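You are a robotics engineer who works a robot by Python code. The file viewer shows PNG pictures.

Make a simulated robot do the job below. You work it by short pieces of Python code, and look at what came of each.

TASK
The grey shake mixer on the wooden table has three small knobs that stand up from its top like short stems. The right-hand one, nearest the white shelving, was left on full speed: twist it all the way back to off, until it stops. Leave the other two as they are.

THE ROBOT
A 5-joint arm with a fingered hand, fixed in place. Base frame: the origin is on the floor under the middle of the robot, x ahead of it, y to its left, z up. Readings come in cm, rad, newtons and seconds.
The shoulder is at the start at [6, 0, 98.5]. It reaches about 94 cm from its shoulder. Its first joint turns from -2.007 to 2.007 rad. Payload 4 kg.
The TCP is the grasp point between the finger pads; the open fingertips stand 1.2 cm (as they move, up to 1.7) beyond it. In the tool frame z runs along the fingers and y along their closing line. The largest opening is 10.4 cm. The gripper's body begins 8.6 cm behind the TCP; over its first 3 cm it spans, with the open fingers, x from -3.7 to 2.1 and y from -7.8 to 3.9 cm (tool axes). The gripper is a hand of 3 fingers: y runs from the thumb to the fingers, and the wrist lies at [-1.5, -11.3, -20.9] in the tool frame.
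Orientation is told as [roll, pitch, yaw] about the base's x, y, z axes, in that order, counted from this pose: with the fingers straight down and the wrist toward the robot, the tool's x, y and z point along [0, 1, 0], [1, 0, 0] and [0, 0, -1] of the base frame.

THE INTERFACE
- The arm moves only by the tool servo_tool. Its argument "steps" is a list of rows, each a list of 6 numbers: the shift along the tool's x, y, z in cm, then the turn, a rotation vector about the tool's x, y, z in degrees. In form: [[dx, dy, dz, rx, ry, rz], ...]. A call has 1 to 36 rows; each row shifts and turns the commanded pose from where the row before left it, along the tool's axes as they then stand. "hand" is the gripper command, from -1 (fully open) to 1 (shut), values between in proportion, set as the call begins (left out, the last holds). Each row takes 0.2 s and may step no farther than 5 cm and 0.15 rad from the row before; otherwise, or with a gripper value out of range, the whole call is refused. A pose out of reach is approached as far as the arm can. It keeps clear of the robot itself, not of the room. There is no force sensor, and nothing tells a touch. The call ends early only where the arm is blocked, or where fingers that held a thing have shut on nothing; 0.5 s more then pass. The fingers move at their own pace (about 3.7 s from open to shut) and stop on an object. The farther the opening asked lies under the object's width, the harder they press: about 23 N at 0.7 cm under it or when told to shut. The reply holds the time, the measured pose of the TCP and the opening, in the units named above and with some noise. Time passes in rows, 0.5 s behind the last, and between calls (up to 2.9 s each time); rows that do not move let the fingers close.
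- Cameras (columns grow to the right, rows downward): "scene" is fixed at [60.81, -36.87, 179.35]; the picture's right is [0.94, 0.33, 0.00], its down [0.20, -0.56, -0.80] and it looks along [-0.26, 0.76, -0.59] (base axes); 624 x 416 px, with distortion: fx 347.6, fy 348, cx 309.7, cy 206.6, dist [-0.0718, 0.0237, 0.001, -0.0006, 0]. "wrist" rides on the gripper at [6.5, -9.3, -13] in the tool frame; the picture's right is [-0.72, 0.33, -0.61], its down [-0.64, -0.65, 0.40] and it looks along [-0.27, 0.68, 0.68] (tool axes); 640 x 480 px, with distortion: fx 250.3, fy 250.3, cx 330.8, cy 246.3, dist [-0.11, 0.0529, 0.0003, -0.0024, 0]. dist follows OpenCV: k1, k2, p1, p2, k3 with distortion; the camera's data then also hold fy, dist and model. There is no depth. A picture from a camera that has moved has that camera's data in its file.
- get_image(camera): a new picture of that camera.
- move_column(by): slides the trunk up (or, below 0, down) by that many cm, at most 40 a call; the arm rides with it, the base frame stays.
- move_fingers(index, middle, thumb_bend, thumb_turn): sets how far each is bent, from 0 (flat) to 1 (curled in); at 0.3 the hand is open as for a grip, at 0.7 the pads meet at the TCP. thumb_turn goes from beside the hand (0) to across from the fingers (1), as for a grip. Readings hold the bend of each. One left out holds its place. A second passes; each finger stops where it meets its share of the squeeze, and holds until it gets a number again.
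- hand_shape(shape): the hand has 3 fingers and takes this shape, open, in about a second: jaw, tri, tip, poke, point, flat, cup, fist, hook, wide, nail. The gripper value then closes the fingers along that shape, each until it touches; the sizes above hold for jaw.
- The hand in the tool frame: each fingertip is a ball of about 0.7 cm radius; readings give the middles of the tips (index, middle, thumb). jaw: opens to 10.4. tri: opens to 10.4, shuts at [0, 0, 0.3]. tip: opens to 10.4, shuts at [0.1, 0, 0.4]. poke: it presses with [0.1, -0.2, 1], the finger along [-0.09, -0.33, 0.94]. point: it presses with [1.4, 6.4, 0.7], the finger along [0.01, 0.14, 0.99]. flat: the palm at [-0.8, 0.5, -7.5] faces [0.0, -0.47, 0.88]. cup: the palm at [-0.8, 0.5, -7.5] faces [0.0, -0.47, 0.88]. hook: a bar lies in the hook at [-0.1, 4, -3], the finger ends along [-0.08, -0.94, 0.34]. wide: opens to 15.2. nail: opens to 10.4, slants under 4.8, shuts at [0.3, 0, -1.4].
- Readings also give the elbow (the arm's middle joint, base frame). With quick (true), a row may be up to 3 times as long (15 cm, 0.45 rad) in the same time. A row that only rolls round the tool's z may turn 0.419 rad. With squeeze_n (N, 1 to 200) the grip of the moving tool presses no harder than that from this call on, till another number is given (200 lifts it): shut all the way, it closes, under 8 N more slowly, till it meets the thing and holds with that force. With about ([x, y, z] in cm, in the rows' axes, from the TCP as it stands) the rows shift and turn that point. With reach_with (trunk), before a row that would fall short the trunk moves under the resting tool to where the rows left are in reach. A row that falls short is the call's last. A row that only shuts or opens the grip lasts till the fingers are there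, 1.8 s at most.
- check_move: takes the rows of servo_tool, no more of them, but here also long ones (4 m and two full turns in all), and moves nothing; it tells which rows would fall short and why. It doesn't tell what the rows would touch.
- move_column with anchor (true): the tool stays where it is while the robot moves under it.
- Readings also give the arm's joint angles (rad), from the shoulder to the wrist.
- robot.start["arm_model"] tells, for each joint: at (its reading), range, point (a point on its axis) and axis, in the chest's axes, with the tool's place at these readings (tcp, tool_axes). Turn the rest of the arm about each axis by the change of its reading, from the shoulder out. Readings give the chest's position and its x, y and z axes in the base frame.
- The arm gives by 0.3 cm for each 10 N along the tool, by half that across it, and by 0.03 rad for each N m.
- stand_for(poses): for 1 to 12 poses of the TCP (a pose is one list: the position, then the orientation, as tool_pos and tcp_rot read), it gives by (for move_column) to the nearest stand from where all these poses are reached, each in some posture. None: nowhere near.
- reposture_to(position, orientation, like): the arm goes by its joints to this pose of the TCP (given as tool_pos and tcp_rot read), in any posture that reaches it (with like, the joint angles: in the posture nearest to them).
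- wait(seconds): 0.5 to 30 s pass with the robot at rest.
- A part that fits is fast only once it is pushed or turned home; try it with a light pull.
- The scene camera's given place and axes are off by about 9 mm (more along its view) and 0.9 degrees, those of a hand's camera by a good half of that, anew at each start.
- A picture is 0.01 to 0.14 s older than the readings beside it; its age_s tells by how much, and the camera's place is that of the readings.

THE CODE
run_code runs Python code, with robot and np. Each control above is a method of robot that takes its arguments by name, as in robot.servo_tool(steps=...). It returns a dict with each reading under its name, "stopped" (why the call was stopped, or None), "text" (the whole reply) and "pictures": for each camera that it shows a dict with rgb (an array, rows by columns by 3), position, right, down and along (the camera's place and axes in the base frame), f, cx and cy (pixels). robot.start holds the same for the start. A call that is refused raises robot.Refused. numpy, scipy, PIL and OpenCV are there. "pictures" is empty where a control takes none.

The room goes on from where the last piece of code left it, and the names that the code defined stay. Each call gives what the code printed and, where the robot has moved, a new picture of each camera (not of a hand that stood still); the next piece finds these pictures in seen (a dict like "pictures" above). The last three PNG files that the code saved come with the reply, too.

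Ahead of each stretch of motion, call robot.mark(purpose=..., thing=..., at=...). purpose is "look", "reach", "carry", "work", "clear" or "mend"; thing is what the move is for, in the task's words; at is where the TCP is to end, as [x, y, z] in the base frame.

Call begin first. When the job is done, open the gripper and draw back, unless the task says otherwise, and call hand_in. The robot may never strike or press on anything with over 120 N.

Request:
begin()

```text
The code runs in /workdir/runs/start0.
clock: 0.0
tool_pos: [29.77, 1.47, 95.69]
tcp_rot: [0.001, 0.615, 0.001]
finger_gap: 10.35
shape: jaw
bend: [0.3, 0.3, 0.3, 0.97]
fingertips: [[0.55, 5.86, 0.31], [-1.12, 5.9, 0.34], [-0.02, -5.87, 0.24]]
joint angles: [0.0, -0.311, 0.0, 2.347, 0.0, 1.072, 0.0]
elbow: [-0.89, 0.18, 131.95]
trunk travel left (down, up): [-49.8, 49.2]
chest position: [0.01, -0.02, 98.56]
chest axes: [[1.0, 0.0, 0.0], [0.0, 1.0, -0.0001], [0.0, 0.0001, 1.0]]
at 0 s; pictures: scene, wrist
```

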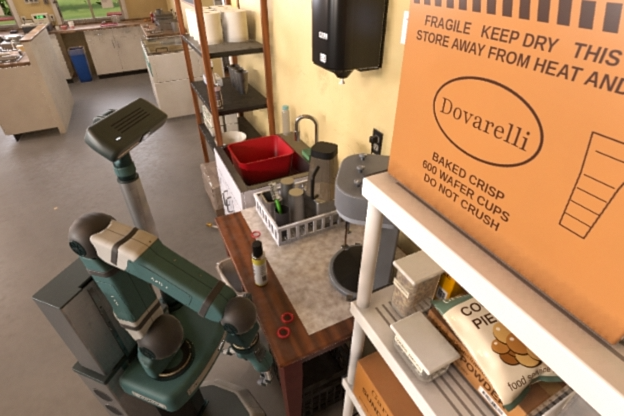

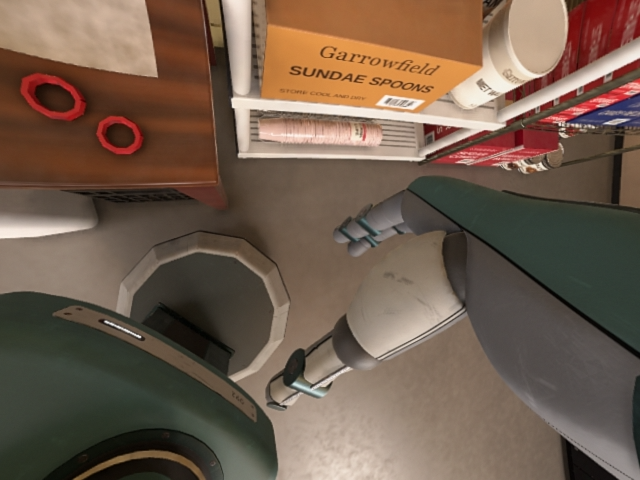

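```python
from PIL import Image
import cv2
s=robot.start
print({k:v for k,v in s.items() if k not in('pictures',)})
for c,p in s['pictures'].items():
    print(c,{k:v for k,v in p.items() if k!='rgb'})
im=Image.fromarray(s['pictures']['scene']['rgb'])
im.crop((300,120,440,320)).resize((980,1400),Image.BICUBIC).save('a.png')
im.resize((1872,1248),Image.BICUBIC).save('b.png')
```

```text
{'stopped': None, 'text': 'clock: 0.0\ntool_pos: [29.77, 1.47, 95.69]\ntcp_rot: [0.001, 0.615, 0.001]\nfinger_gap: 10.35\nshape: jaw\nbend: [0.3, 0.3, 0.3, 0.97]\nfingertips: [[0.55, 5.86, 0.31], [-1.12, 5.9, 0.34], [-0.02, -5.87, 0.24]]\njoint angles: [0.0, -0.311, 0.0, 2.347, 0.0, 1.072, 0.0]\nelbow: [-0.89, 0.18, 131.95]\ntrunk travel left (down, up): [-49.8, 49.2]\nchest position: [0.01, -0.02, 98.56]\nchest axes: [[1.0, 0.0, 0.0], [0.0, 1.0, -0.0001], [0.0, 0.0001, 1.0]]', 'clock': 0.0, 'tool_pos': [29.77, 1.47, 95.69], 'tcp_rot': [0.001, 0.615, 0.001], 'finger_gap': 10.35, 'shape': 'jaw', 'bend': [0.3, 0.3, 0.3, 0.97], 'fingertips': [[0.55, 5.86, 0.31], [-1.12, 5.9, 0.34], [-0.02, -5.87, 0.24]], 'joint angles': [0.0, -0.311, 0.0, 2.347, 0.0, 1.072, 0.0], 'elbow': [-0.89, 0.18, 131.95], 'trunk travel left (down, up)': [-49.8, 49.2], 'chest position': [0.01, -0.02, 98.56], 'chest axes': [[1.0, 0.0, 0.0], [0.0, 1.0, -0.0001], [0.0, 0.0001, 1.0]], 'arm_model': {'at': [0.00087, -0.30997, 0.0, 2.34729, 0.0, 1.07128, -0.00017], 'range': [[-1.95477, 1.95477], [-0.31416, 2.70526], [0.0, 0.0], [0.03491, 2.56563], [0.0, 0.0], [-2.00713, 2.00713], [-3.00197, 3.00197]], 'point': [[6.0, -0.01, -9.99], [6.0, -0.01, 0.01], [2.89, -0.01, 9.7], [-0.79, -0.01, 33.47], [11.02, -0.01, 31.7], [32.56, -0.03, 20.85], [32.79, -0.03, 13.86]], 'axis': [[0.0, 0.0001, -1.0], [0.0008, 1.0, 0.0001], [0.0, 0.0, 0.0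], [0.0008, 1.0, 0.0001], [0.0, 0.0, 0.0], [0.0008, 1.0, 0.0001], [0.0329, 0.0001, -0.9995]], 'slides': [False, False, False, False, False, False, False], 'tcp': [29.81, 1.48, -2.79], 'tool_axes': [[0.0006, 1.0, 0.0001], [0.818, -0.0004, -0.5752], [-0.5752, 0.0004, -0.818]]}}
scene {'position': array([ 60.81, -36.87, 179.35]), 'right': array([0.9445, 0.3285, 0.    ]), 'down': array([ 0.195 , -0.5607, -0.8047]), 'along': array([-0.2644,  0.7601, -0.5936]), 'f': 347.6, 'cx': 309.7, 'cy': 206.6, 'fy': 348.0, 'dist': array([-0.0718,  0.0237,  0.001 , -0.0006,  0.    ]), 'model': 'radial', 'age_s': 0.087}
wrist {'position': array([ 29.64,   8.02, 111.56]), 'right': array([ 0.6199, -0.7191,  0.314 ]), 'down': array([-0.766 , -0.6413,  0.0438]), 'along': array([ 0.1699, -0.2678, -0.9484]), 'f': 250.3, 'cx': 330.8, 'cy': 246.3, 'fy': 250.3, 'dist': array([-0.11  ,  0.0529,  0.0003, -0.0024,  0.    ]), 'model': 'radial', 'age_s': 0.083}
at 0 s; pictures: a.png, b.png
```

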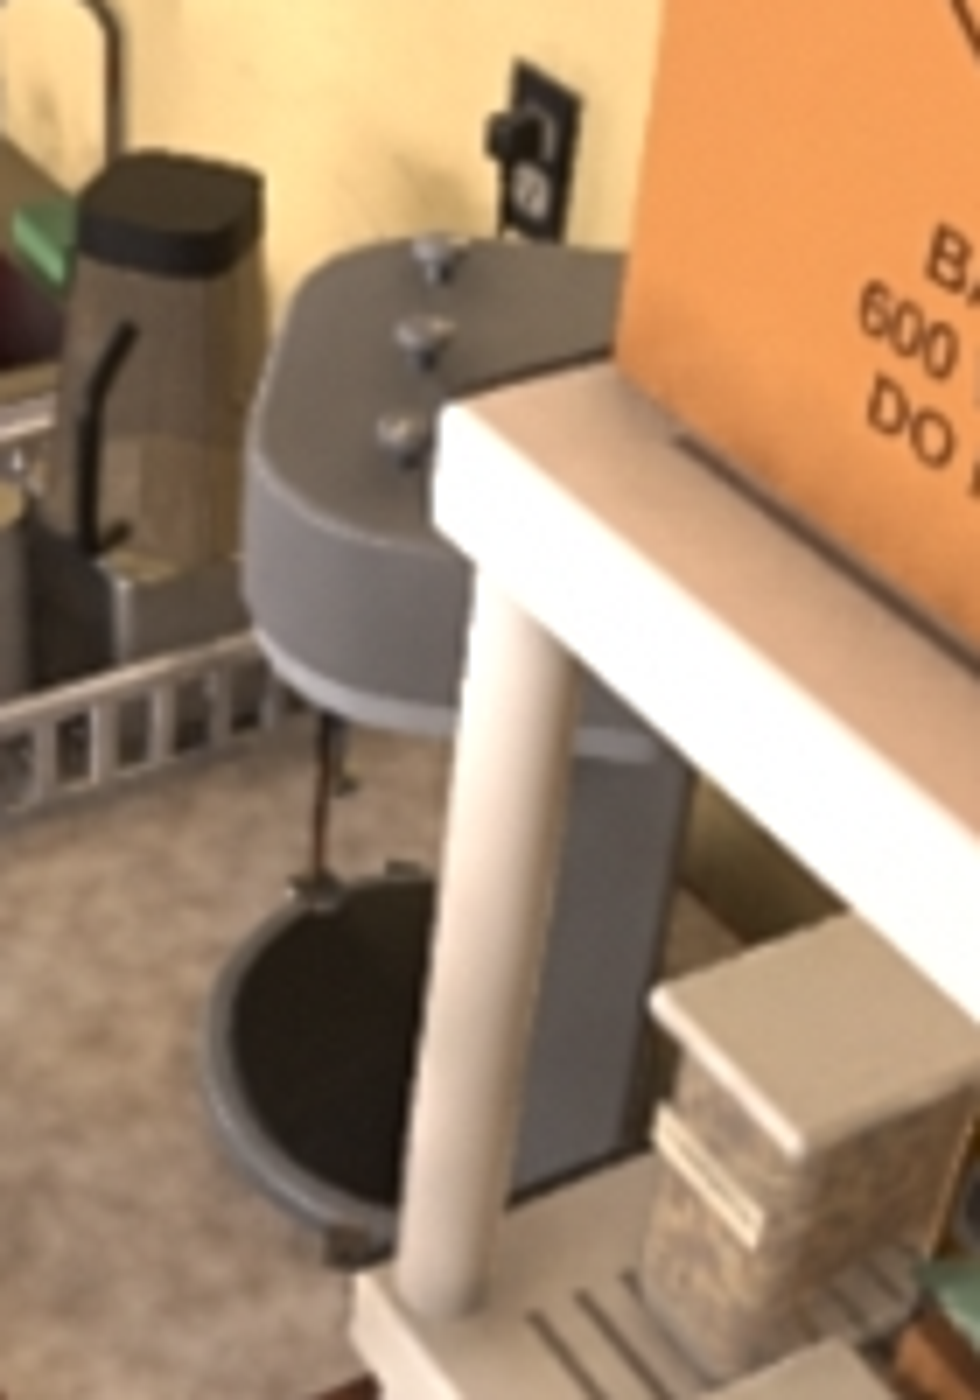

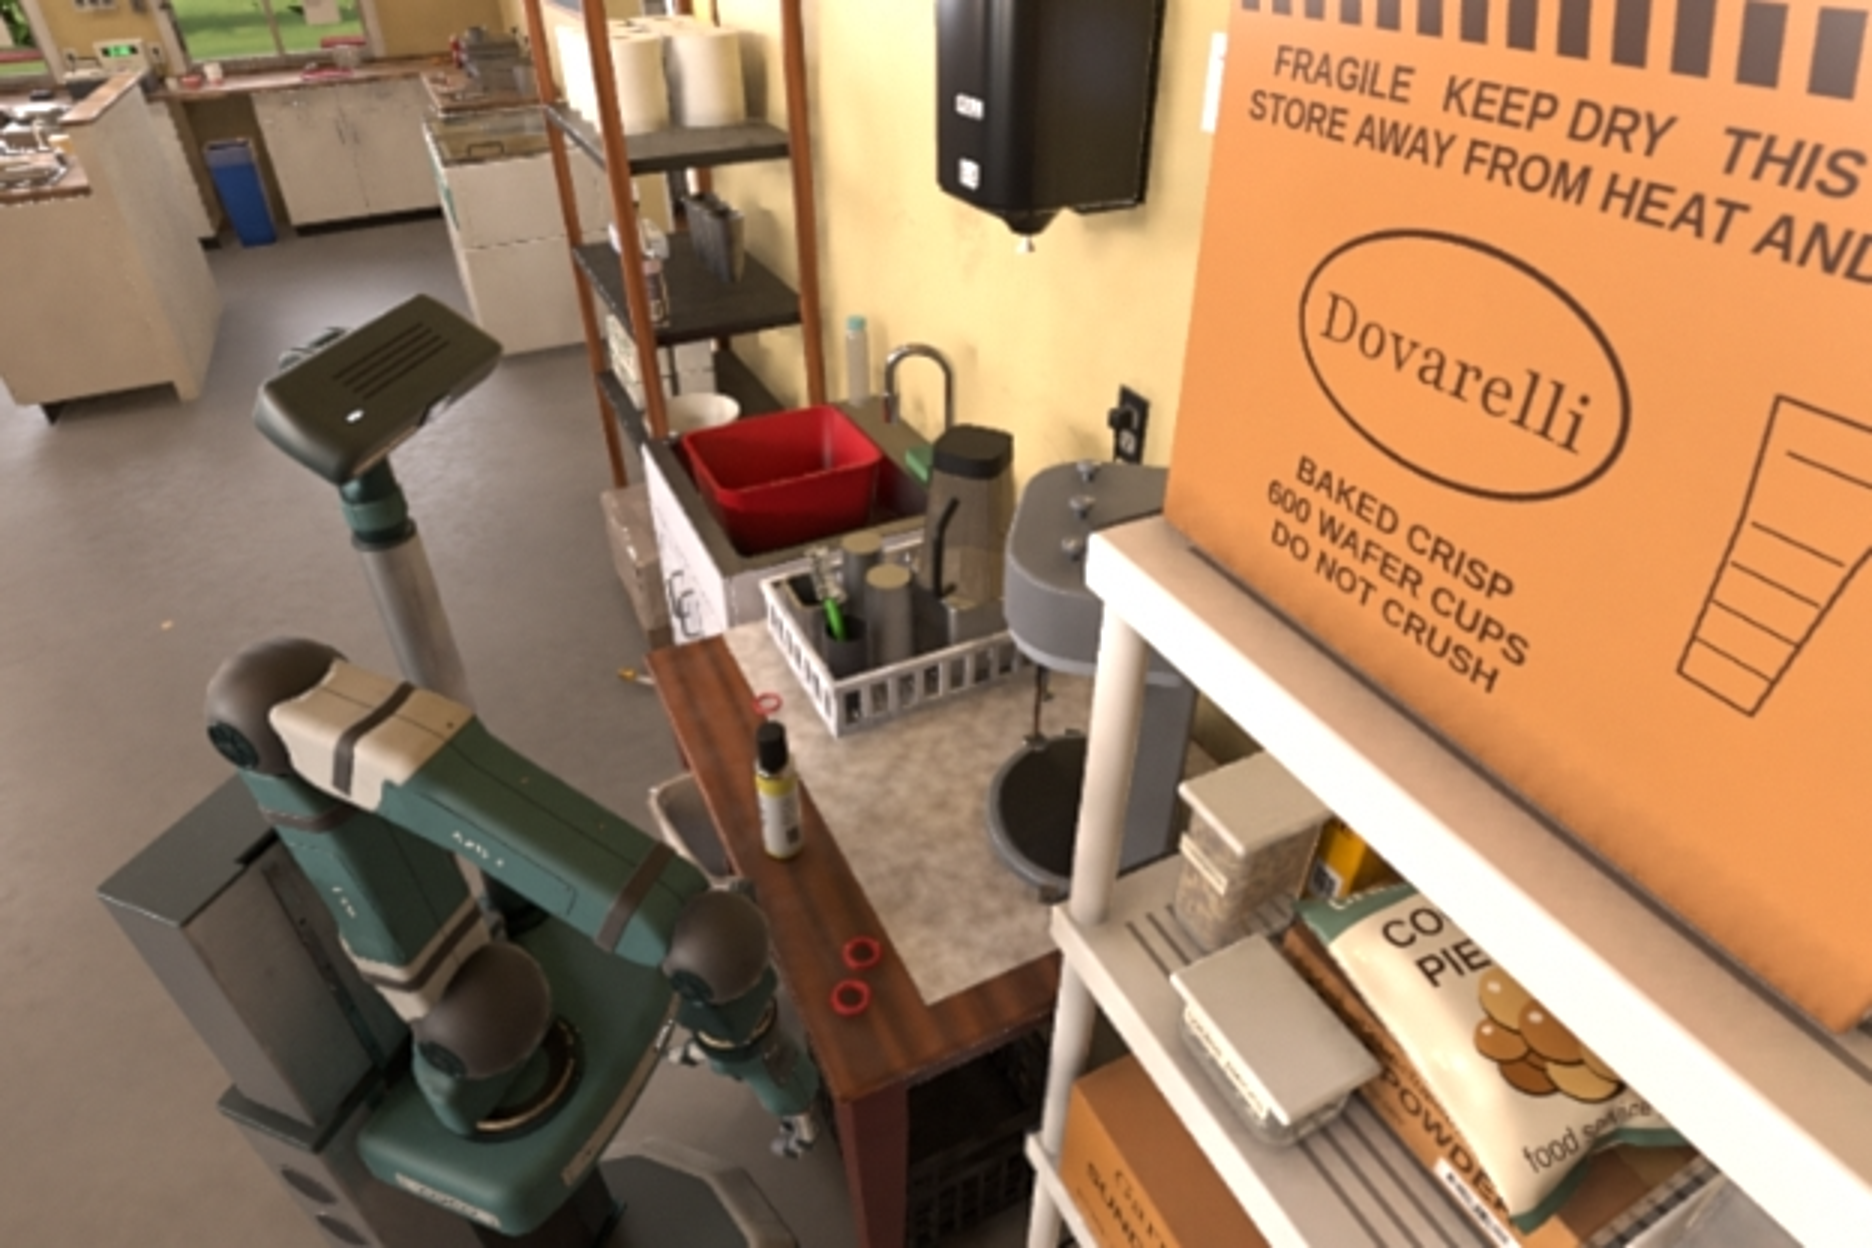

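```python
from scipy.spatial.transform import Rotation as Rot
np.set_printoptions(precision=3,suppress=True)
def Kof(p): return np.array([[p['f'],0,p['cx']],[0,p['fy'],p['cy']],[0,0,1.]])
def Rof(p): return np.array([p['right'],p['down'],p['along']]).T
def ray(p,uv):
    n=cv2.undistortPointsIter(np.array([[uv]],float),Kof(p),np.array(p['dist']),None,None,(3,100,1e-9))[0,0]
    d=Rof(p)@np.array([n[0],n[1],1]); return np.array(p['position']),d/np.linalg.norm(d)
def proj(p,X):
    X=np.atleast_2d(np.array(X,float)); c=(X-p['position'])@Rof(p)
    return cv2.projectPoints(c,np.zeros(3),np.zeros(3),Kof(p),np.array(p['dist']))[0][:,0]
def tri(obs):
    A=np.zeros((3,3));b=np.zeros(3);rs=[ray(p,uv) for p,uv in obs]
    for o,d in rs:
        M=np.eye(3)-np.outer(d,d);A+=M;b+=M@o
    X=np.linalg.solve(A,b)
    return X,np.array([np.linalg.norm(np.cross(X-o,d)) for o,d in rs])
def onz(p,uv,z):
    o,d=ray(p,uv);return o+d*(z-o[2])/d[2]
S0=s['pictures']['scene'];W0=s['pictures']['wrist']
for n,a,b in [('ring1',(861/3,952/3),(53,97)),('ring2',(851/3,997/3),(119,135)),('matcorner',(927/3,1004/3),(158,77)),('tablecorner',(845/3,1099/3),(219,184))]:
    print(n,tri([(S0,a),(W0,b)]))
for z in (115,120,125,130,135,140):
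    print(z,[onz(S0,(300+u/7-.5,120+v/7-.5),z) for u,v in [(403,430),(424,330),(438,250)]], 'shelf corner',onz(S0,(300+443/7,120+408/7),z+15))
ims=[robot.get_image(camera='scene')['pictures']['scene']['rgb'].astype(float) for i in range(8)]
av=np.mean(ims,0).astype(np.uint8)
Image.fromarray(av).crop((335,145,385,200)).resize((1000,1100),Image.LANCZOS).save('a.png')
Image.fromarray(W0['rgb']).resize((1600,1200),Image.BICUBIC).save('b.png')
```

```text
ring1 (array([28.021, 33.003, 74.708]), array([0.987, 0.987]))
ring2 (array([28.774, 28.483, 71.875]), array([0.866, 0.866]))
matcorner (array([37.835, 29.321, 73.853]), array([0.847, 0.847]))
tablecorner (array([32.647, 16.321, 70.494]), array([0.071, 0.071]))
115 [array([ 42.759,  65.11 , 115.   ]), array([ 41.594,  75.207, 115.   ]), array([ 40.397,  84.272, 115.   ])] shelf corner [ 48.254  43.205 130.   ]
120 [array([ 44.161,  57.186, 120.   ]), array([ 43.087,  66.498, 120.   ]), array([ 41.983,  74.859, 120.   ])] shelf corner [ 49.526  35.092 135.   ]
125 [array([ 45.564,  49.262, 125.   ]), array([ 44.58,  57.79, 125.  ]), array([ 43.569,  65.447, 125.   ])] shelf corner [ 50.798  26.979 140.   ]
130 [array([ 46.966,  41.338, 130.   ]), array([ 46.073,  49.082, 130.   ]), array([ 45.155,  56.034, 130.   ])] shelf corner [ 52.07   18.866 145.   ]
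135 [array([ 48.369,  33.415, 135.   ]), array([ 47.566,  40.373, 135.   ]), array([ 46.741,  46.621, 135.   ])] shelf corner [ 53.342  10.753 150.   ]
140 [array([ 49.772,  25.491, 140.   ]), array([ 49.059,  31.665, 140.   ]), array([ 48.328,  37.208, 140.   ])] shelf corner [ 54.615   2.64  155.   ]
at 0 s; pictures: a.png, b.png
```

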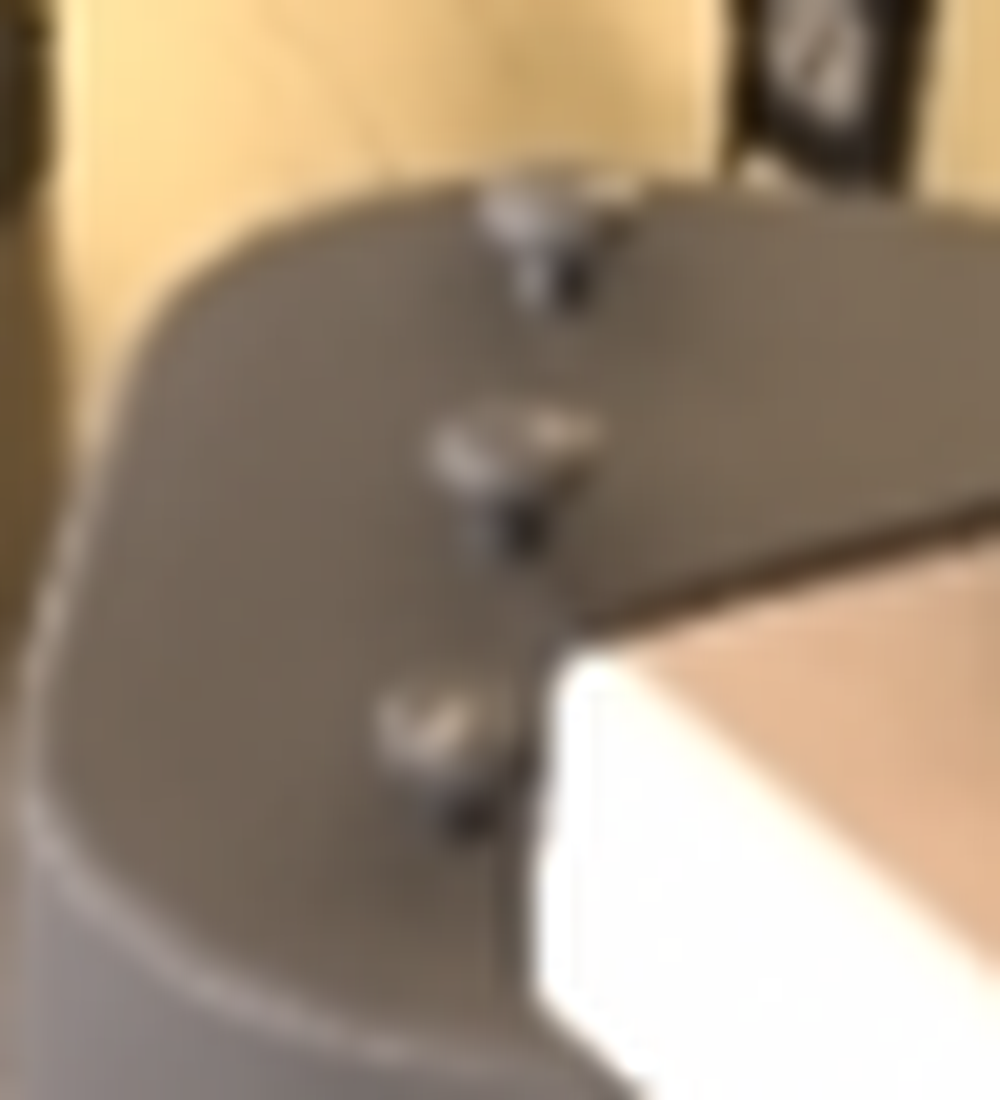

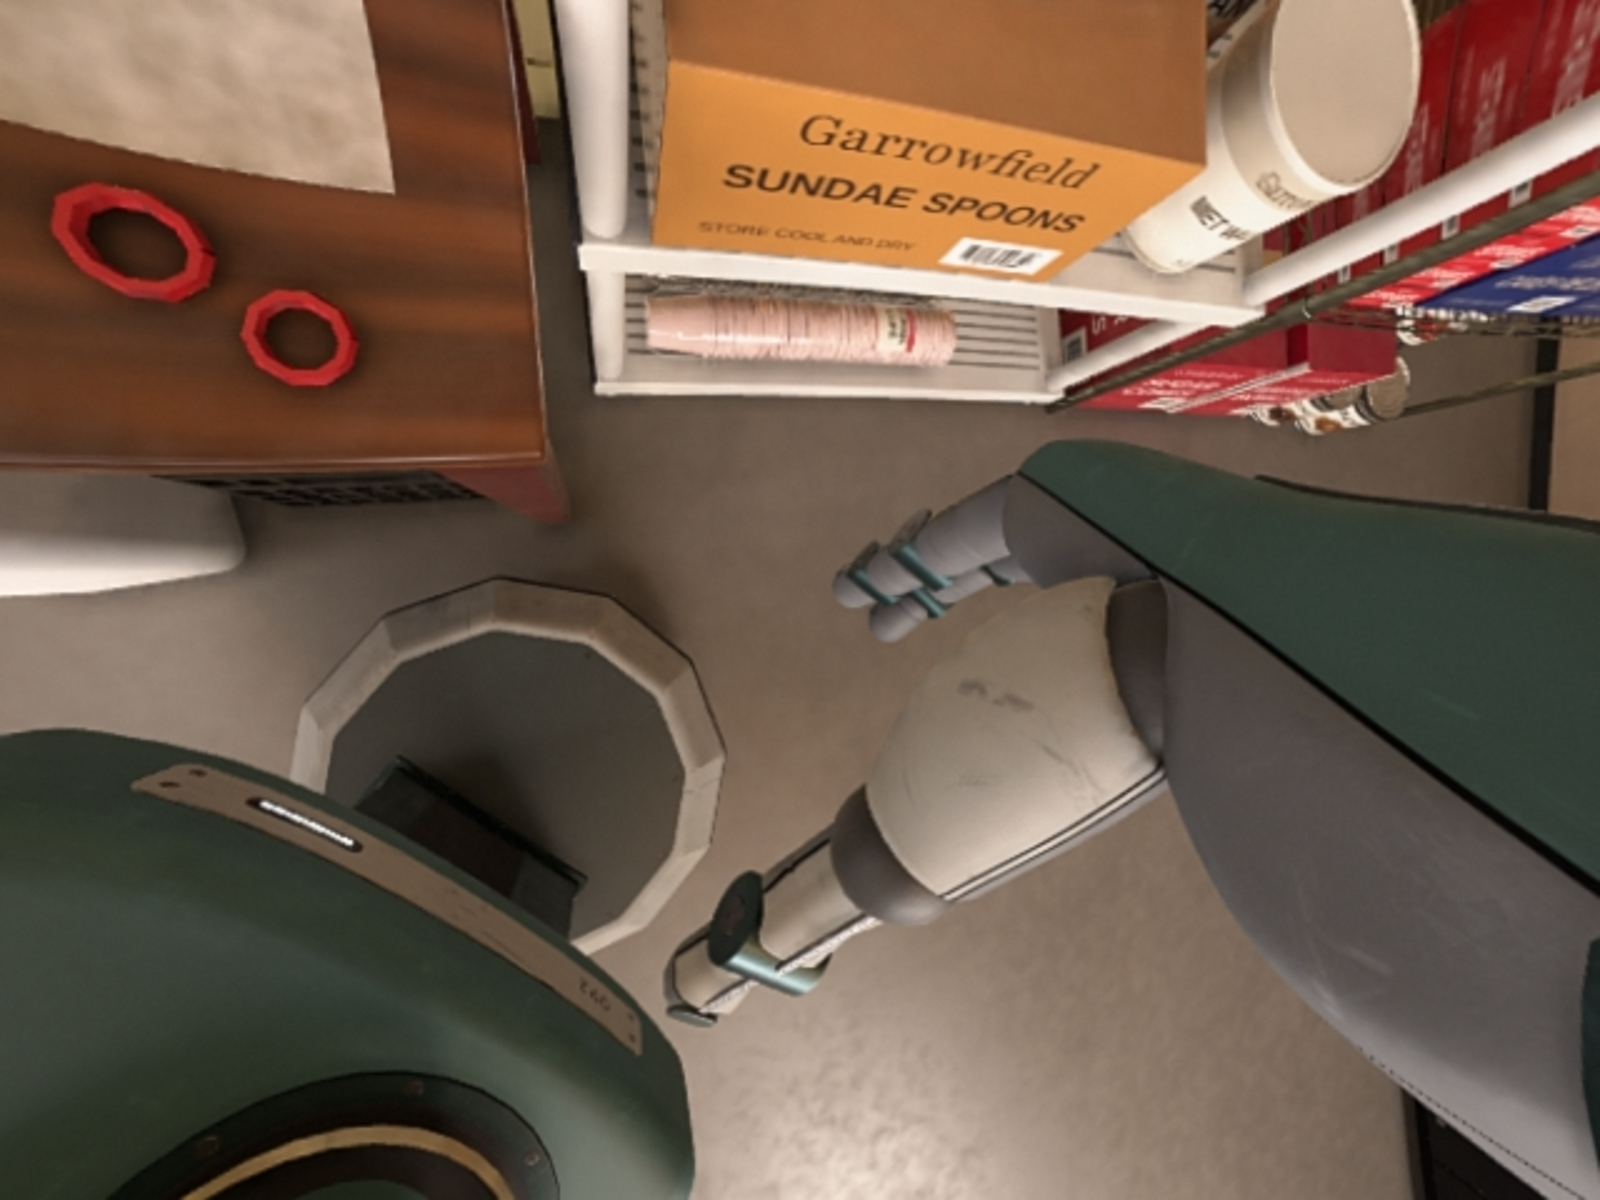

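```python
for n,a in [('tc1',(845,1099)),('tc2',(648,655)),('tside',(1058,1003)),('mixfoot',(1045,900)),('mixbase left',(988,820)),('bottle',(785,850)),('rack',(838,735))]:
    print(n,onz(S0,(a[0]/3,a[1]/3),74))
for n,a,z in [('shelf low corner',(596,390),8),('shelf low corner2',(1050,400),8),('tleg',(565,520),0),('tc',(546,462),74),('te',(0,466),74),('ts',(505,0),74)]:
    print(n,onz(W0,(a[0]/2.5,a[1]/2.5),z))
print(tri([(S0,(1030/3,1138/3)),(W0,(581/2.5,245/2.5))]))
for z in (95,100,105,110): print(z,onz(S0,(1053/3,908/3),z))
for z in (80,85,90,95): print('spindle end',z,onz(S0,(1035/3,740/3),z))
for z in (105,110,115,120): print('spindle top',z,onz(S0,(1040/3,667/3),z))
for z in (135,140,145,150): print('disp',z,onz(S0,(1025/3,245/3),z),onz(S0,(1143/3,200/3),z))
AM=s['arm_model']
def fk(q,chest):
    R=np.eye(3);t=np.zeros(3);pts=[]
    for i in range(7):
        ax=np.array(AM['axis'][i]);pt=np.array(AM['point'][i])
        pts.append(R@pt+t+chest)
        if np.linalg.norm(ax)<.5: continue
        Ri=Rot.from_rotvec(ax/np.linalg.norm(ax)*(q[i]-AM['at'][i])).as_matrix()
        t=R@(pt-Ri@pt)+t;R=R@Ri
    return R@np.array(AM['tcp'])+t+chest,Rot.from_matrix(R@np.array(AM['tool_axes']).T).as_matrix(),np.array(pts)
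R0=np.array([[0,1,0],[1,0,0],[0,0,-1.]]).T
def Rtool(r): return Rot.from_euler('xyz',r['tcp_rot']).as_matrix()@R0
def rpy(R): return Rot.from_matrix(R@R0.T).as_euler('xyz')
print(fk(s['joint angles'],np.array(s['chest position'])),Rtool(s))
TA=np.array(AM['tool_axes']);print('roll axis in tool',TA@np.array(AM['axis'][6]),'pt',TA@(np.array(AM['point'][6])-AM['tcp']))
print(proj(W0,np.array(s['tool_pos'])+np.array(s['fingertips'])@Rtool(s).T)*2.5)
print(proj(S0,np.array(s['tool_pos'])+np.array(s['fingertips'])@Rtool(s).T)*3)
```

```text
tc1 [33.514 14.55  74.   ]
tc2 [-26.348  73.805  74.   ]
tside [52.05  33.229 74.   ]
mixfoot [47.012 47.018 74.   ]
mixbase left [36.395 57.592 74.   ]
bottle [12.722 43.729 74.   ]
rack [10.571 66.469 74.   ]
shelf low corner [50.587 31.092  8.   ]
shelf low corner2 [111.253 -29.116   8.   ]
tleg [32.226 22.218  0.   ]
tc [32.294 15.648 74.   ]
te [16.755 31.196 74.   ]
ts [49.987 33.328 74.   ]
(array([51.504, 31.088, 48.455]), array([1.116, 1.116]))
95 [50.762 29.591 95.   ]
100 [ 51.358  25.651 100.   ]
105 [ 51.953  21.712 105.   ]
110 [ 52.549  17.772 110.   ]
spindle end 80 [39.701 68.631 80.   ]
spindle end 85 [40.763 63.322 85.   ]
spindle end 90 [41.826 58.012 90.   ]
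spindle end 95 [42.888 52.703 95.   ]
spindle top 105 [ 42.515  53.967 105.   ]
spindle top 110 [ 43.745  47.858 110.   ]
spindle top 115 [ 44.976  41.749 115.   ]
spindle top 120 [ 46.206  35.64  120.   ]
disp 135 [ 24.436 109.346 135.   ] [ 36.16  140.205 135.   ]
disp 140 [ 28.537  92.862 140.   ] [ 38.939 120.242 140.   ]
disp 145 [ 32.637  76.378 145.   ] [ 41.718 100.278 145.   ]
disp 150 [ 36.738  59.893 150.   ] [ 44.497  80.315 150.   ]
(array([29.815,  1.481, 95.805]), array([[-0.   ,  0.818, -0.575],
       [ 1.   ,  0.   ,  0.   ],
       [ 0.   , -0.575, -0.818]]), array([[  6.01 ,  -0.03 ,  88.57 ],
       [  6.01 ,  -0.03 ,  98.57 ],
       [  2.89 ,  -0.033, 108.257],
       [ -0.814,  -0.036, 132.023],
       [ 10.998,  -0.026, 130.269],
       [ 32.552,  -0.027, 119.447],
       [ 32.786,  -0.027, 112.457]])) [[-0.     0.817 -0.577]
 [ 1.     0.001  0.   ]
 [ 0.001 -0.577 -0.817]]
roll axis in tool [0.    0.602 0.799] pt [ -1.507  -7.139 -15.334]
[[860.596 596.66 ]
 [894.652 627.955]
 [722.167 959.027]]
[[ 787.387 1123.298]
 [ 779.246 1141.434]
 [ 674.553 1051.746]]
at 0 s; pictures: none, as the robot has not moved
```

```python
robot.mark(purpose='reach',thing='right-hand knob of the shake mixer',at=[29.8,1.5,135.7])
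r=robot.move_column(by=40)
print(r['text'])
```

```text
clock: 5.3
tool_pos: [29.71, 1.49, 135.56]
tcp_rot: [0.001, 0.615, 0.001]
finger_gap: 10.35
shape: jaw
bend: [0.3, 0.3, 0.3, 0.97]
fingertips: [[0.55, 5.86, 0.31], [-1.12, 5.9, 0.34], [-0.02, -5.87, 0.24]]
joint angles: [0.0, -0.309, 0.0, 2.349, 0.0, 1.068, 0.0]
elbow: [-0.86, -0.35, 171.98]
trunk travel left (down, up): [-89.8, 9.2]
chest position: [0.06, -0.07, 138.44]
chest axes: [[1.0, 0.0, 0.0], [0.0, 1.0, -0.0001], [0.0, 0.0001, 1.0]]
at 5 s; pictures: scene, wrist
```

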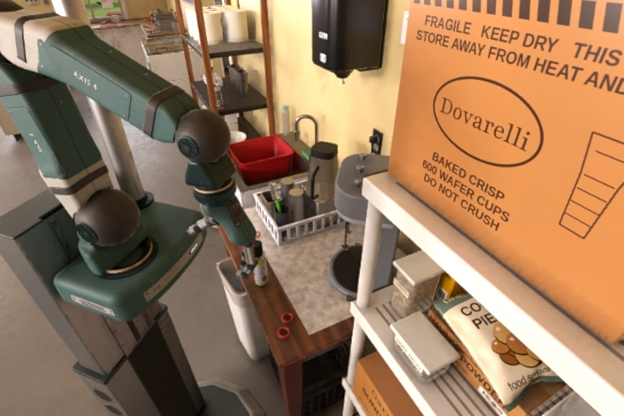

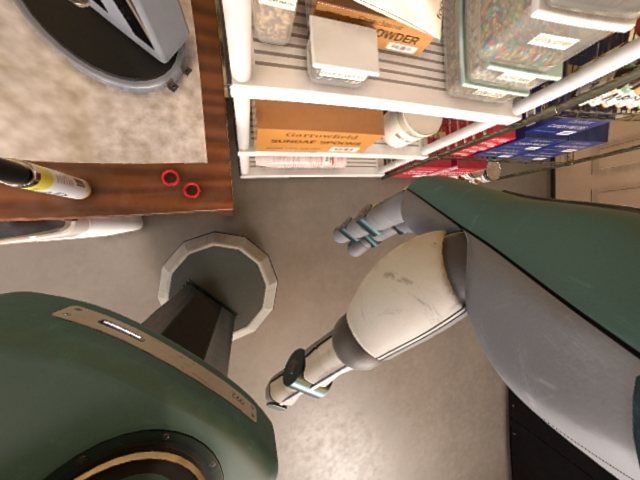

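```python
W1=seen['wrist'];S1=seen['scene']
print(tri([(W0,(158,77)),(W1,(207,163))]),tri([(W0,(119,135)),(W1,(192,190))]),tri([(S0,(1053/3,908/3)),(W1,(230,85))]))
PITCH=np.arctan2(0.6018,0.7987)
def Rv(yaw): return Rot.from_euler('xyz',[0,PITCH,yaw]).as_matrix()@R0
def rows_from(p0,Rs,poses):
    rows=[];p=np.array(p0,float);R=Rs
    for pn,Rn in poses:
        rows.append([float(x) for x in np.r_[R.T@(pn-p),np.degrees(Rot.from_matrix(R.T@Rn).as_rotvec())]]);p=pn;R=Rn
    return rows
def ease(n):
    t=np.arange(1,n+1)/n; return t*t*(3-2*t)
def slerp(Ra,Rb,t): return Ra@Rot.from_rotvec(t*Rot.from_matrix(Ra.T@Rb).as_rotvec()).as_matrix()
p0=np.array(r['tool_pos']);Rs=Rtool(r)
p1=np.array([26,27,138.]);p2=np.array([34,37.5,138.])
poses=[((1-t)**2*p0+2*t*(1-t)*p1+t*t*p2,slerp(Rs,Rv(0),t)) for t in ease(14)]
rows=rows_from(p0,Rs,poses)
print(np.linalg.norm(np.array(rows)[:,:3],axis=1).max())
c=robot.check_move(steps=rows);print(c['text'])
```

```text
(array([37.63 , 29.734, 74.894]), array([0.125, 0.125])) (array([29.039, 27.576, 75.351]), array([0.052, 0.052])) (array([51.049, 31.465, 93.895]), array([0.92, 0.92]))
4.170078651597805
every row is in reach
fingertips at the last pose, as now bent (base frame): [[38.6, 38.1, 134.4], [38.6, 36.4, 134.2], [29.3, 37.5, 141.5]]
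at 5 s; pictures: scene, wrist
```

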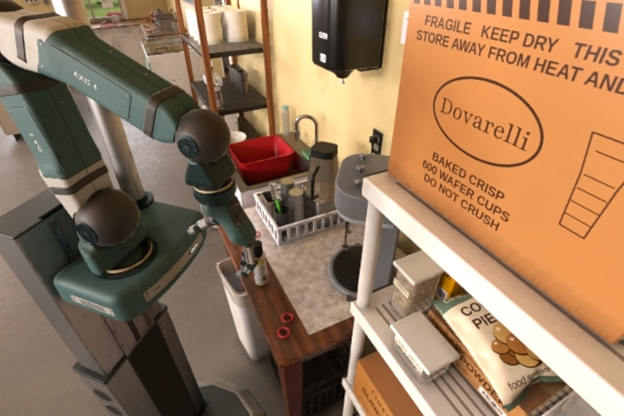

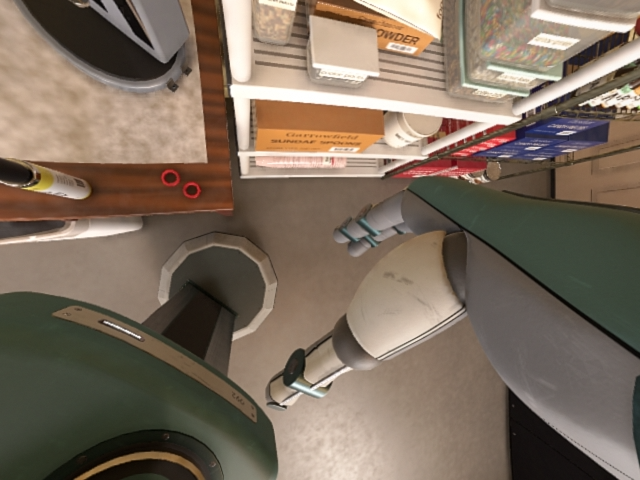

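```python
robot.mark(purpose='reach',thing='right-hand knob of the shake mixer',at=list(p2))
r=robot.servo_tool(steps=rows,hand=0.0)
print(r['text'])
def avg(cam,n=8):
    ps=[robot.get_image(camera=cam)['pictures'][cam] for i in range(n)]
    p=dict(ps[-1]);p['rgb']=np.mean([q['rgb'].astype(float) for q in ps],0).round().astype(np.uint8)
    for k in('position','right','down','along'): p[k]=np.mean([q[k] for q in ps],0)
    return p
def crop(p,c,h,k,name,gain=1):
    x0,y0=int(c[0]-h),int(c[1]-h)
    im=Image.fromarray(np.clip(p['rgb']*float(gain),0,255).astype(np.uint8)).crop((x0,y0,x0+2*h,y0+2*h)).resize((2*h*k,2*h*k),Image.BICUBIC);im.save(name);print(name,'origin',x0,y0,'scale',k)
W2=avg('wrist');S2=avg('scene')
crop(W2,proj(W2,[44.6,57.8,125])[0],100,6,'a.png')
```

```text
clock: 8.5
tool_pos: [34.18, 37.63, 138.15]
tcp_rot: [0.002, 0.644, 0.003]
finger_gap: 5.11
shape: jaw
bend: [0.5, 0.5, 0.5, 1.0]
fingertips: [[0.58, 3.33, 0.32], [-1.11, 3.3, 0.45], [-0.03, -3.37, 0.3]]
joint angles: [-0.85, 0.288, 0.0, 1.621, 0.0, 1.23, 0.846]
elbow: [14.77, 10.08, 170.1]
joints allow a turn about the tool's z of: [0.0, 0.0]
trunk travel left (down, up): [-89.8, 9.2]
chest position: [0.06, -0.05, 138.41]
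chest axes: [[1.0, 0.0, 0.0], [0.0, 1.0, -0.0002], [0.0, 0.0002, 1.0]]
a.png origin 117 -26 scale 6
at 9 s; pictures: scene, wrist, a.png
```

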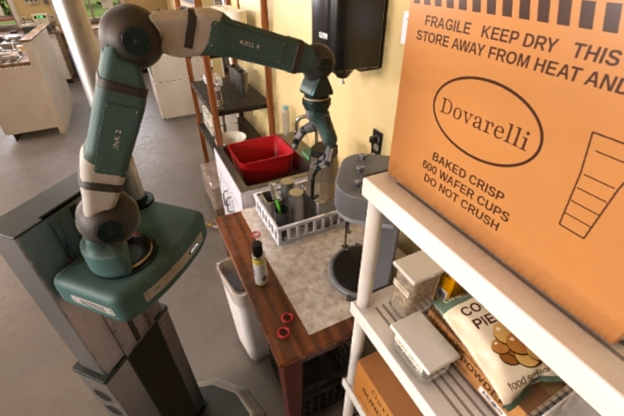

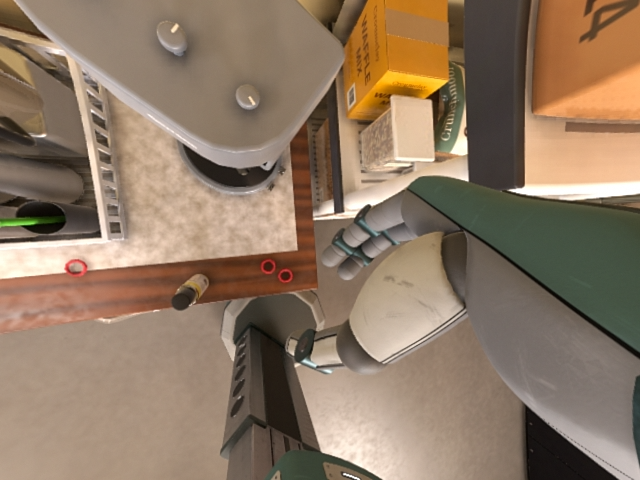

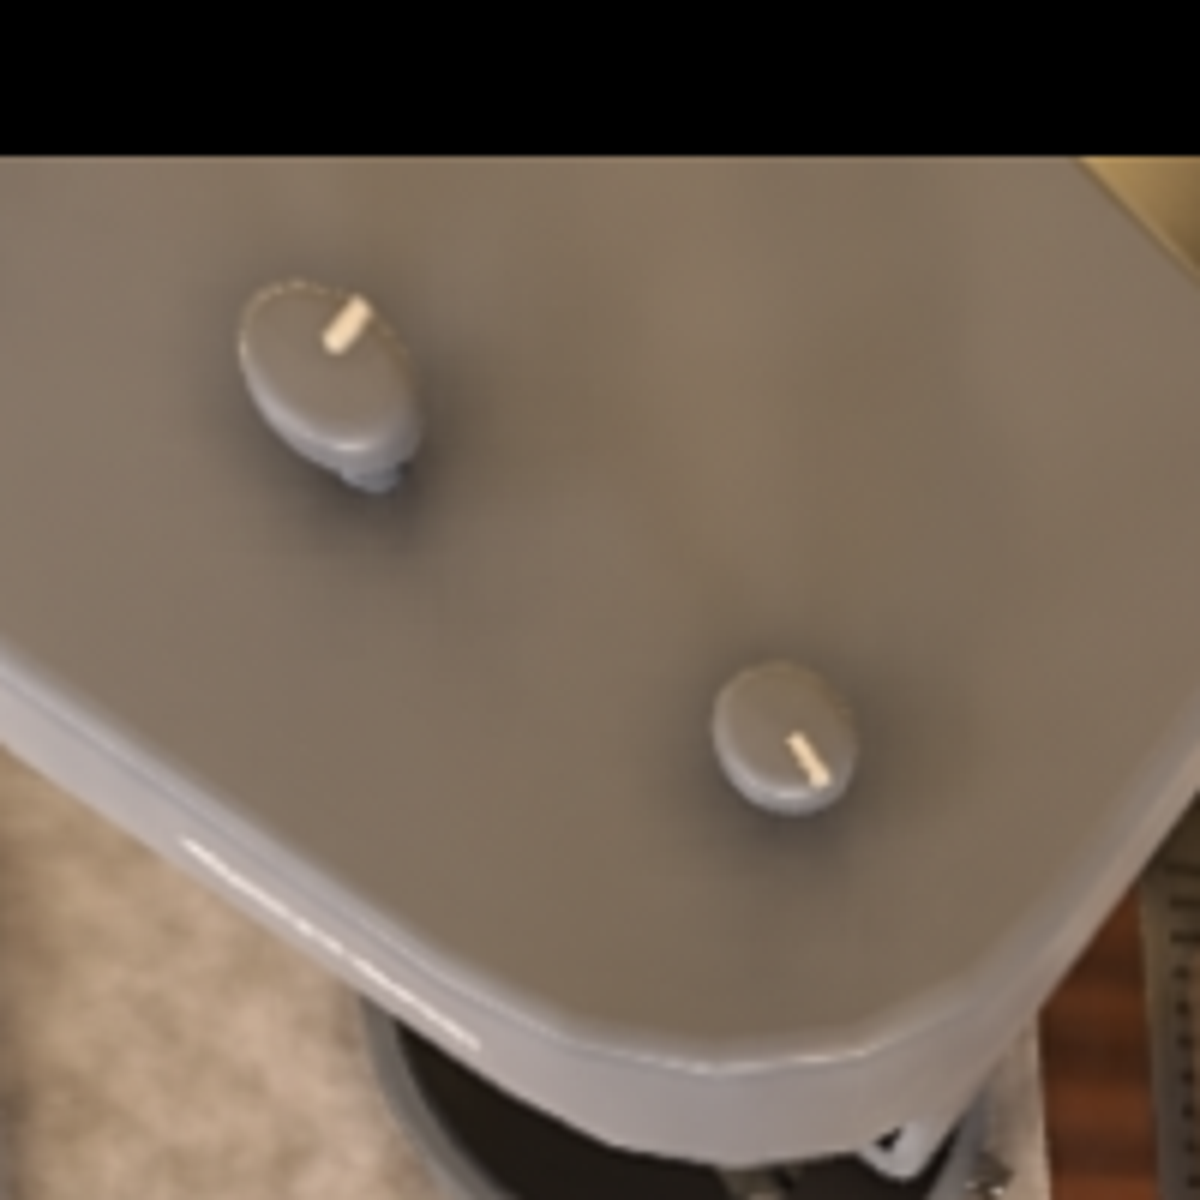

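```python
def cp(o,k,uv): return (o[0]+(uv[0]+.5)/k-.5,o[1]+(uv[1]+.5)/k-.5)
crop(W2,(247,97),25,20,'a.png');crop(W2,(172,38),25,20,'b.png')
S2=avg('scene',16)
a=S2['rgb'][148:194,345:375].astype(float)
a=np.clip((a-50)*255/130,0,255).astype(np.uint8)
Image.fromarray(a).resize((30*26,46*26),Image.BICUBIC).save('c.png')
print(tri([(S0,cp((335,145),20,(450,715))),(W2,cp((117,-26),6,(783,727)))]))
print(tri([(S0,cp((335,145),20,(512,440))),(W2,cp((117,-26),6,(325,365)))]))
print(tri([(S0,cp((335,145),20,(510,545))),(W2,cp((117,-26),6,(368,460)))]))
print(W2['position'])
```

```text
a.png origin 222 72 scale 20
b.png origin 147 13 scale 20
(array([ 45.313,  54.778, 122.365]), array([0.873, 0.873]))
(array([ 44.226,  64.221, 122.044]), array([0.902, 0.902]))
(array([ 44.268,  64.22 , 119.914]), array([0.764, 0.764]))
[ 34.54  44.1  154.05]
at 9 s; pictures: a.png, b.png, c.png
```

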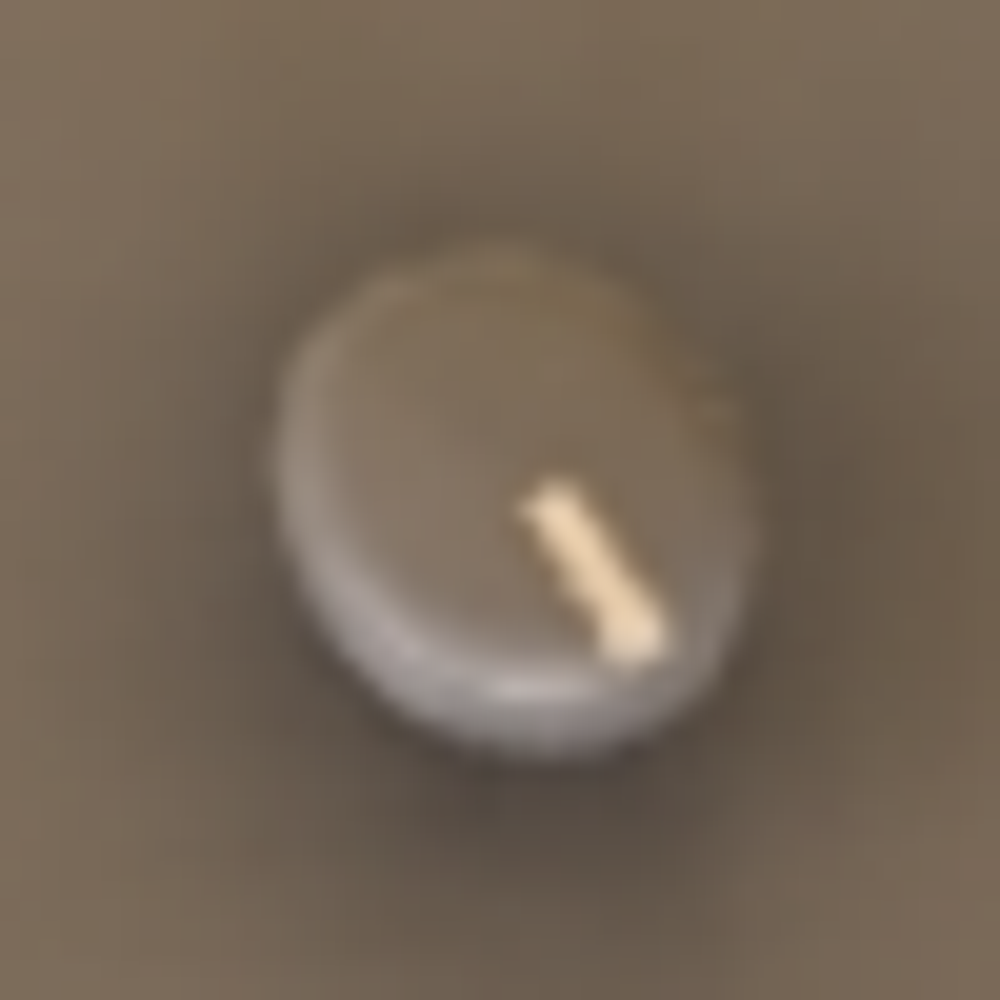

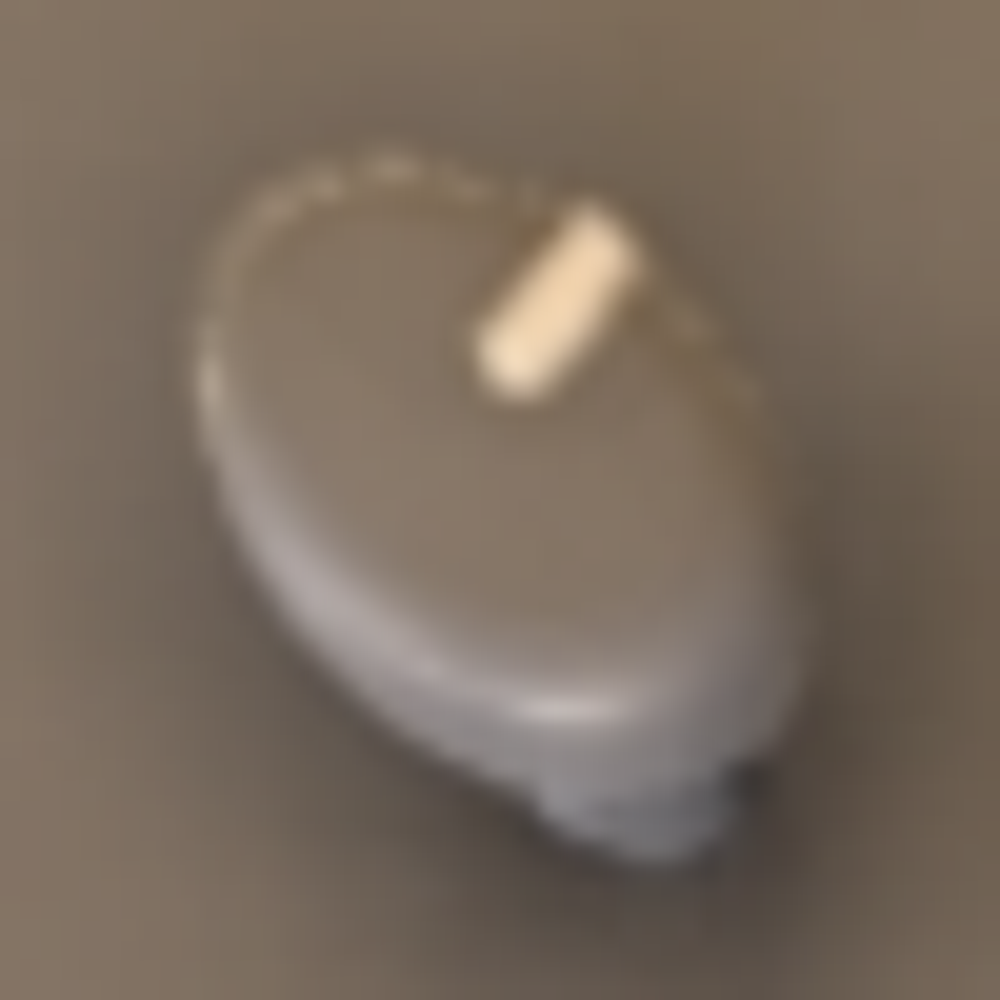

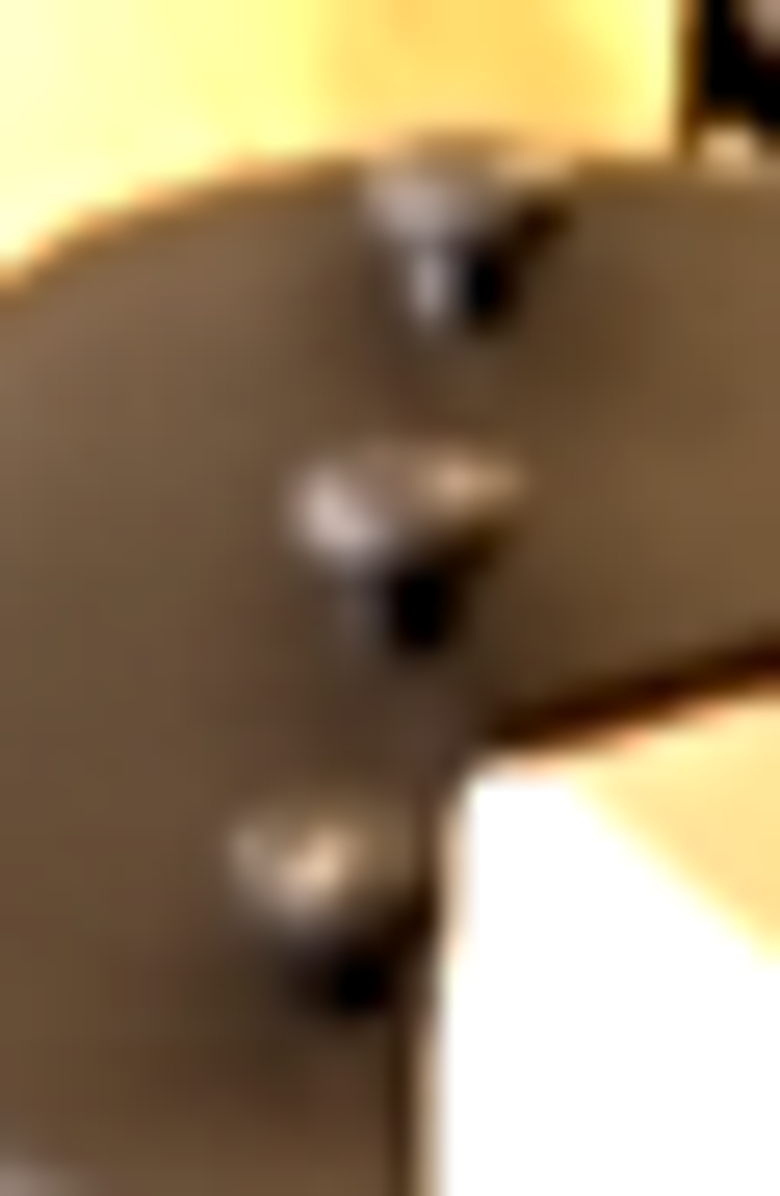

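```python
def topview(p,c,z,h,k,name,grid=True):
    n=int(2*h*k);xs=c[0]+(np.arange(n)-n/2)/k;ys=c[1]-(np.arange(n)-n/2)/k
    X,Y=np.meshgrid(xs,ys);P=np.c_[X.ravel(),Y.ravel(),np.full(X.size,z)]
    cc=(P-p['position'])@Rof(p);x=cc[:,0]/cc[:,2];y=cc[:,1]/cc[:,2];k1,k2,p1_,p2_,_=p['dist'];r2=x*x+y*y;f=1+k1*r2+k2*r2*r2
    u=p['f']*(x*f+2*p1_*x*y+p2_*(r2+2*x*x))+p['cx'];v=p['fy']*(y*f+p1_*(r2+2*y*y)+2*p2_*x*y)+p['cy']
    im=cv2.remap(p['rgb'],u.reshape(n,n).astype('f4'),v.reshape(n,n).astype('f4'),cv2.INTER_CUBIC)
    if grid:
        for gx in range(int(np.ceil(xs[0])),int(xs[-1])+1):
            for gy in range(int(np.ceil(ys[-1])),int(ys[0])+1):
                cv2.circle(im,(int((gx-xs[0])*k),int((ys[0]-gy)*k)),2,(0,255,0),-1)
            cv2.putText(im,str(gx),(int((gx-xs[0])*k)-10,15),0,.5,(255,255,0))
        for gy in range(int(np.ceil(ys[-1])),int(ys[0])+1): cv2.putText(im,str(gy),(2,int((ys[0]-gy)*k)+5),0,.5,(255,255,0))
    Image.fromarray(im).save(name);return im
_=topview(W2,(45,58),122.3,11,50,'a.png')
for o,a,b in [((222,72),(545,492),(640,655)),((147,13),(505,380),(612,230))]:
    A=onz(W2,cp(o,20,a),122.3);B=onz(W2,cp(o,20,b),122.3);print(A,B,np.degrees(np.arctan2(*(B-A)[1::-1])))
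crop(W2,(345,290),95,6,'b.png');crop(S2,(320,125),60,10,'c.png',1.5)
tips=np.array(r['tool_pos'])+np.array(r['fingertips'])@Rtool(r).T
print((proj(W2,tips)-(250,195)+.5)*6,(proj(S2,tips)-(260,65)+.5)*10)
```

```text
[ 46.196  55.06  122.3  ] [ 45.868  54.036 122.3  ] -107.77248928085892
[ 45.283  64.866 122.3  ] [ 46.329  65.037 122.3  ] 9.266648003028061
b.png origin 250 195 scale 6
c.png origin 260 65 scale 10
[[504.259 383.014]
 [589.309 468.898]
 [334.428 880.461]] [[573.783 959.955]
 [549.215 992.983]
 [367.418 797.121]]
at 9 s; pictures: a.png, b.png, c.png
```

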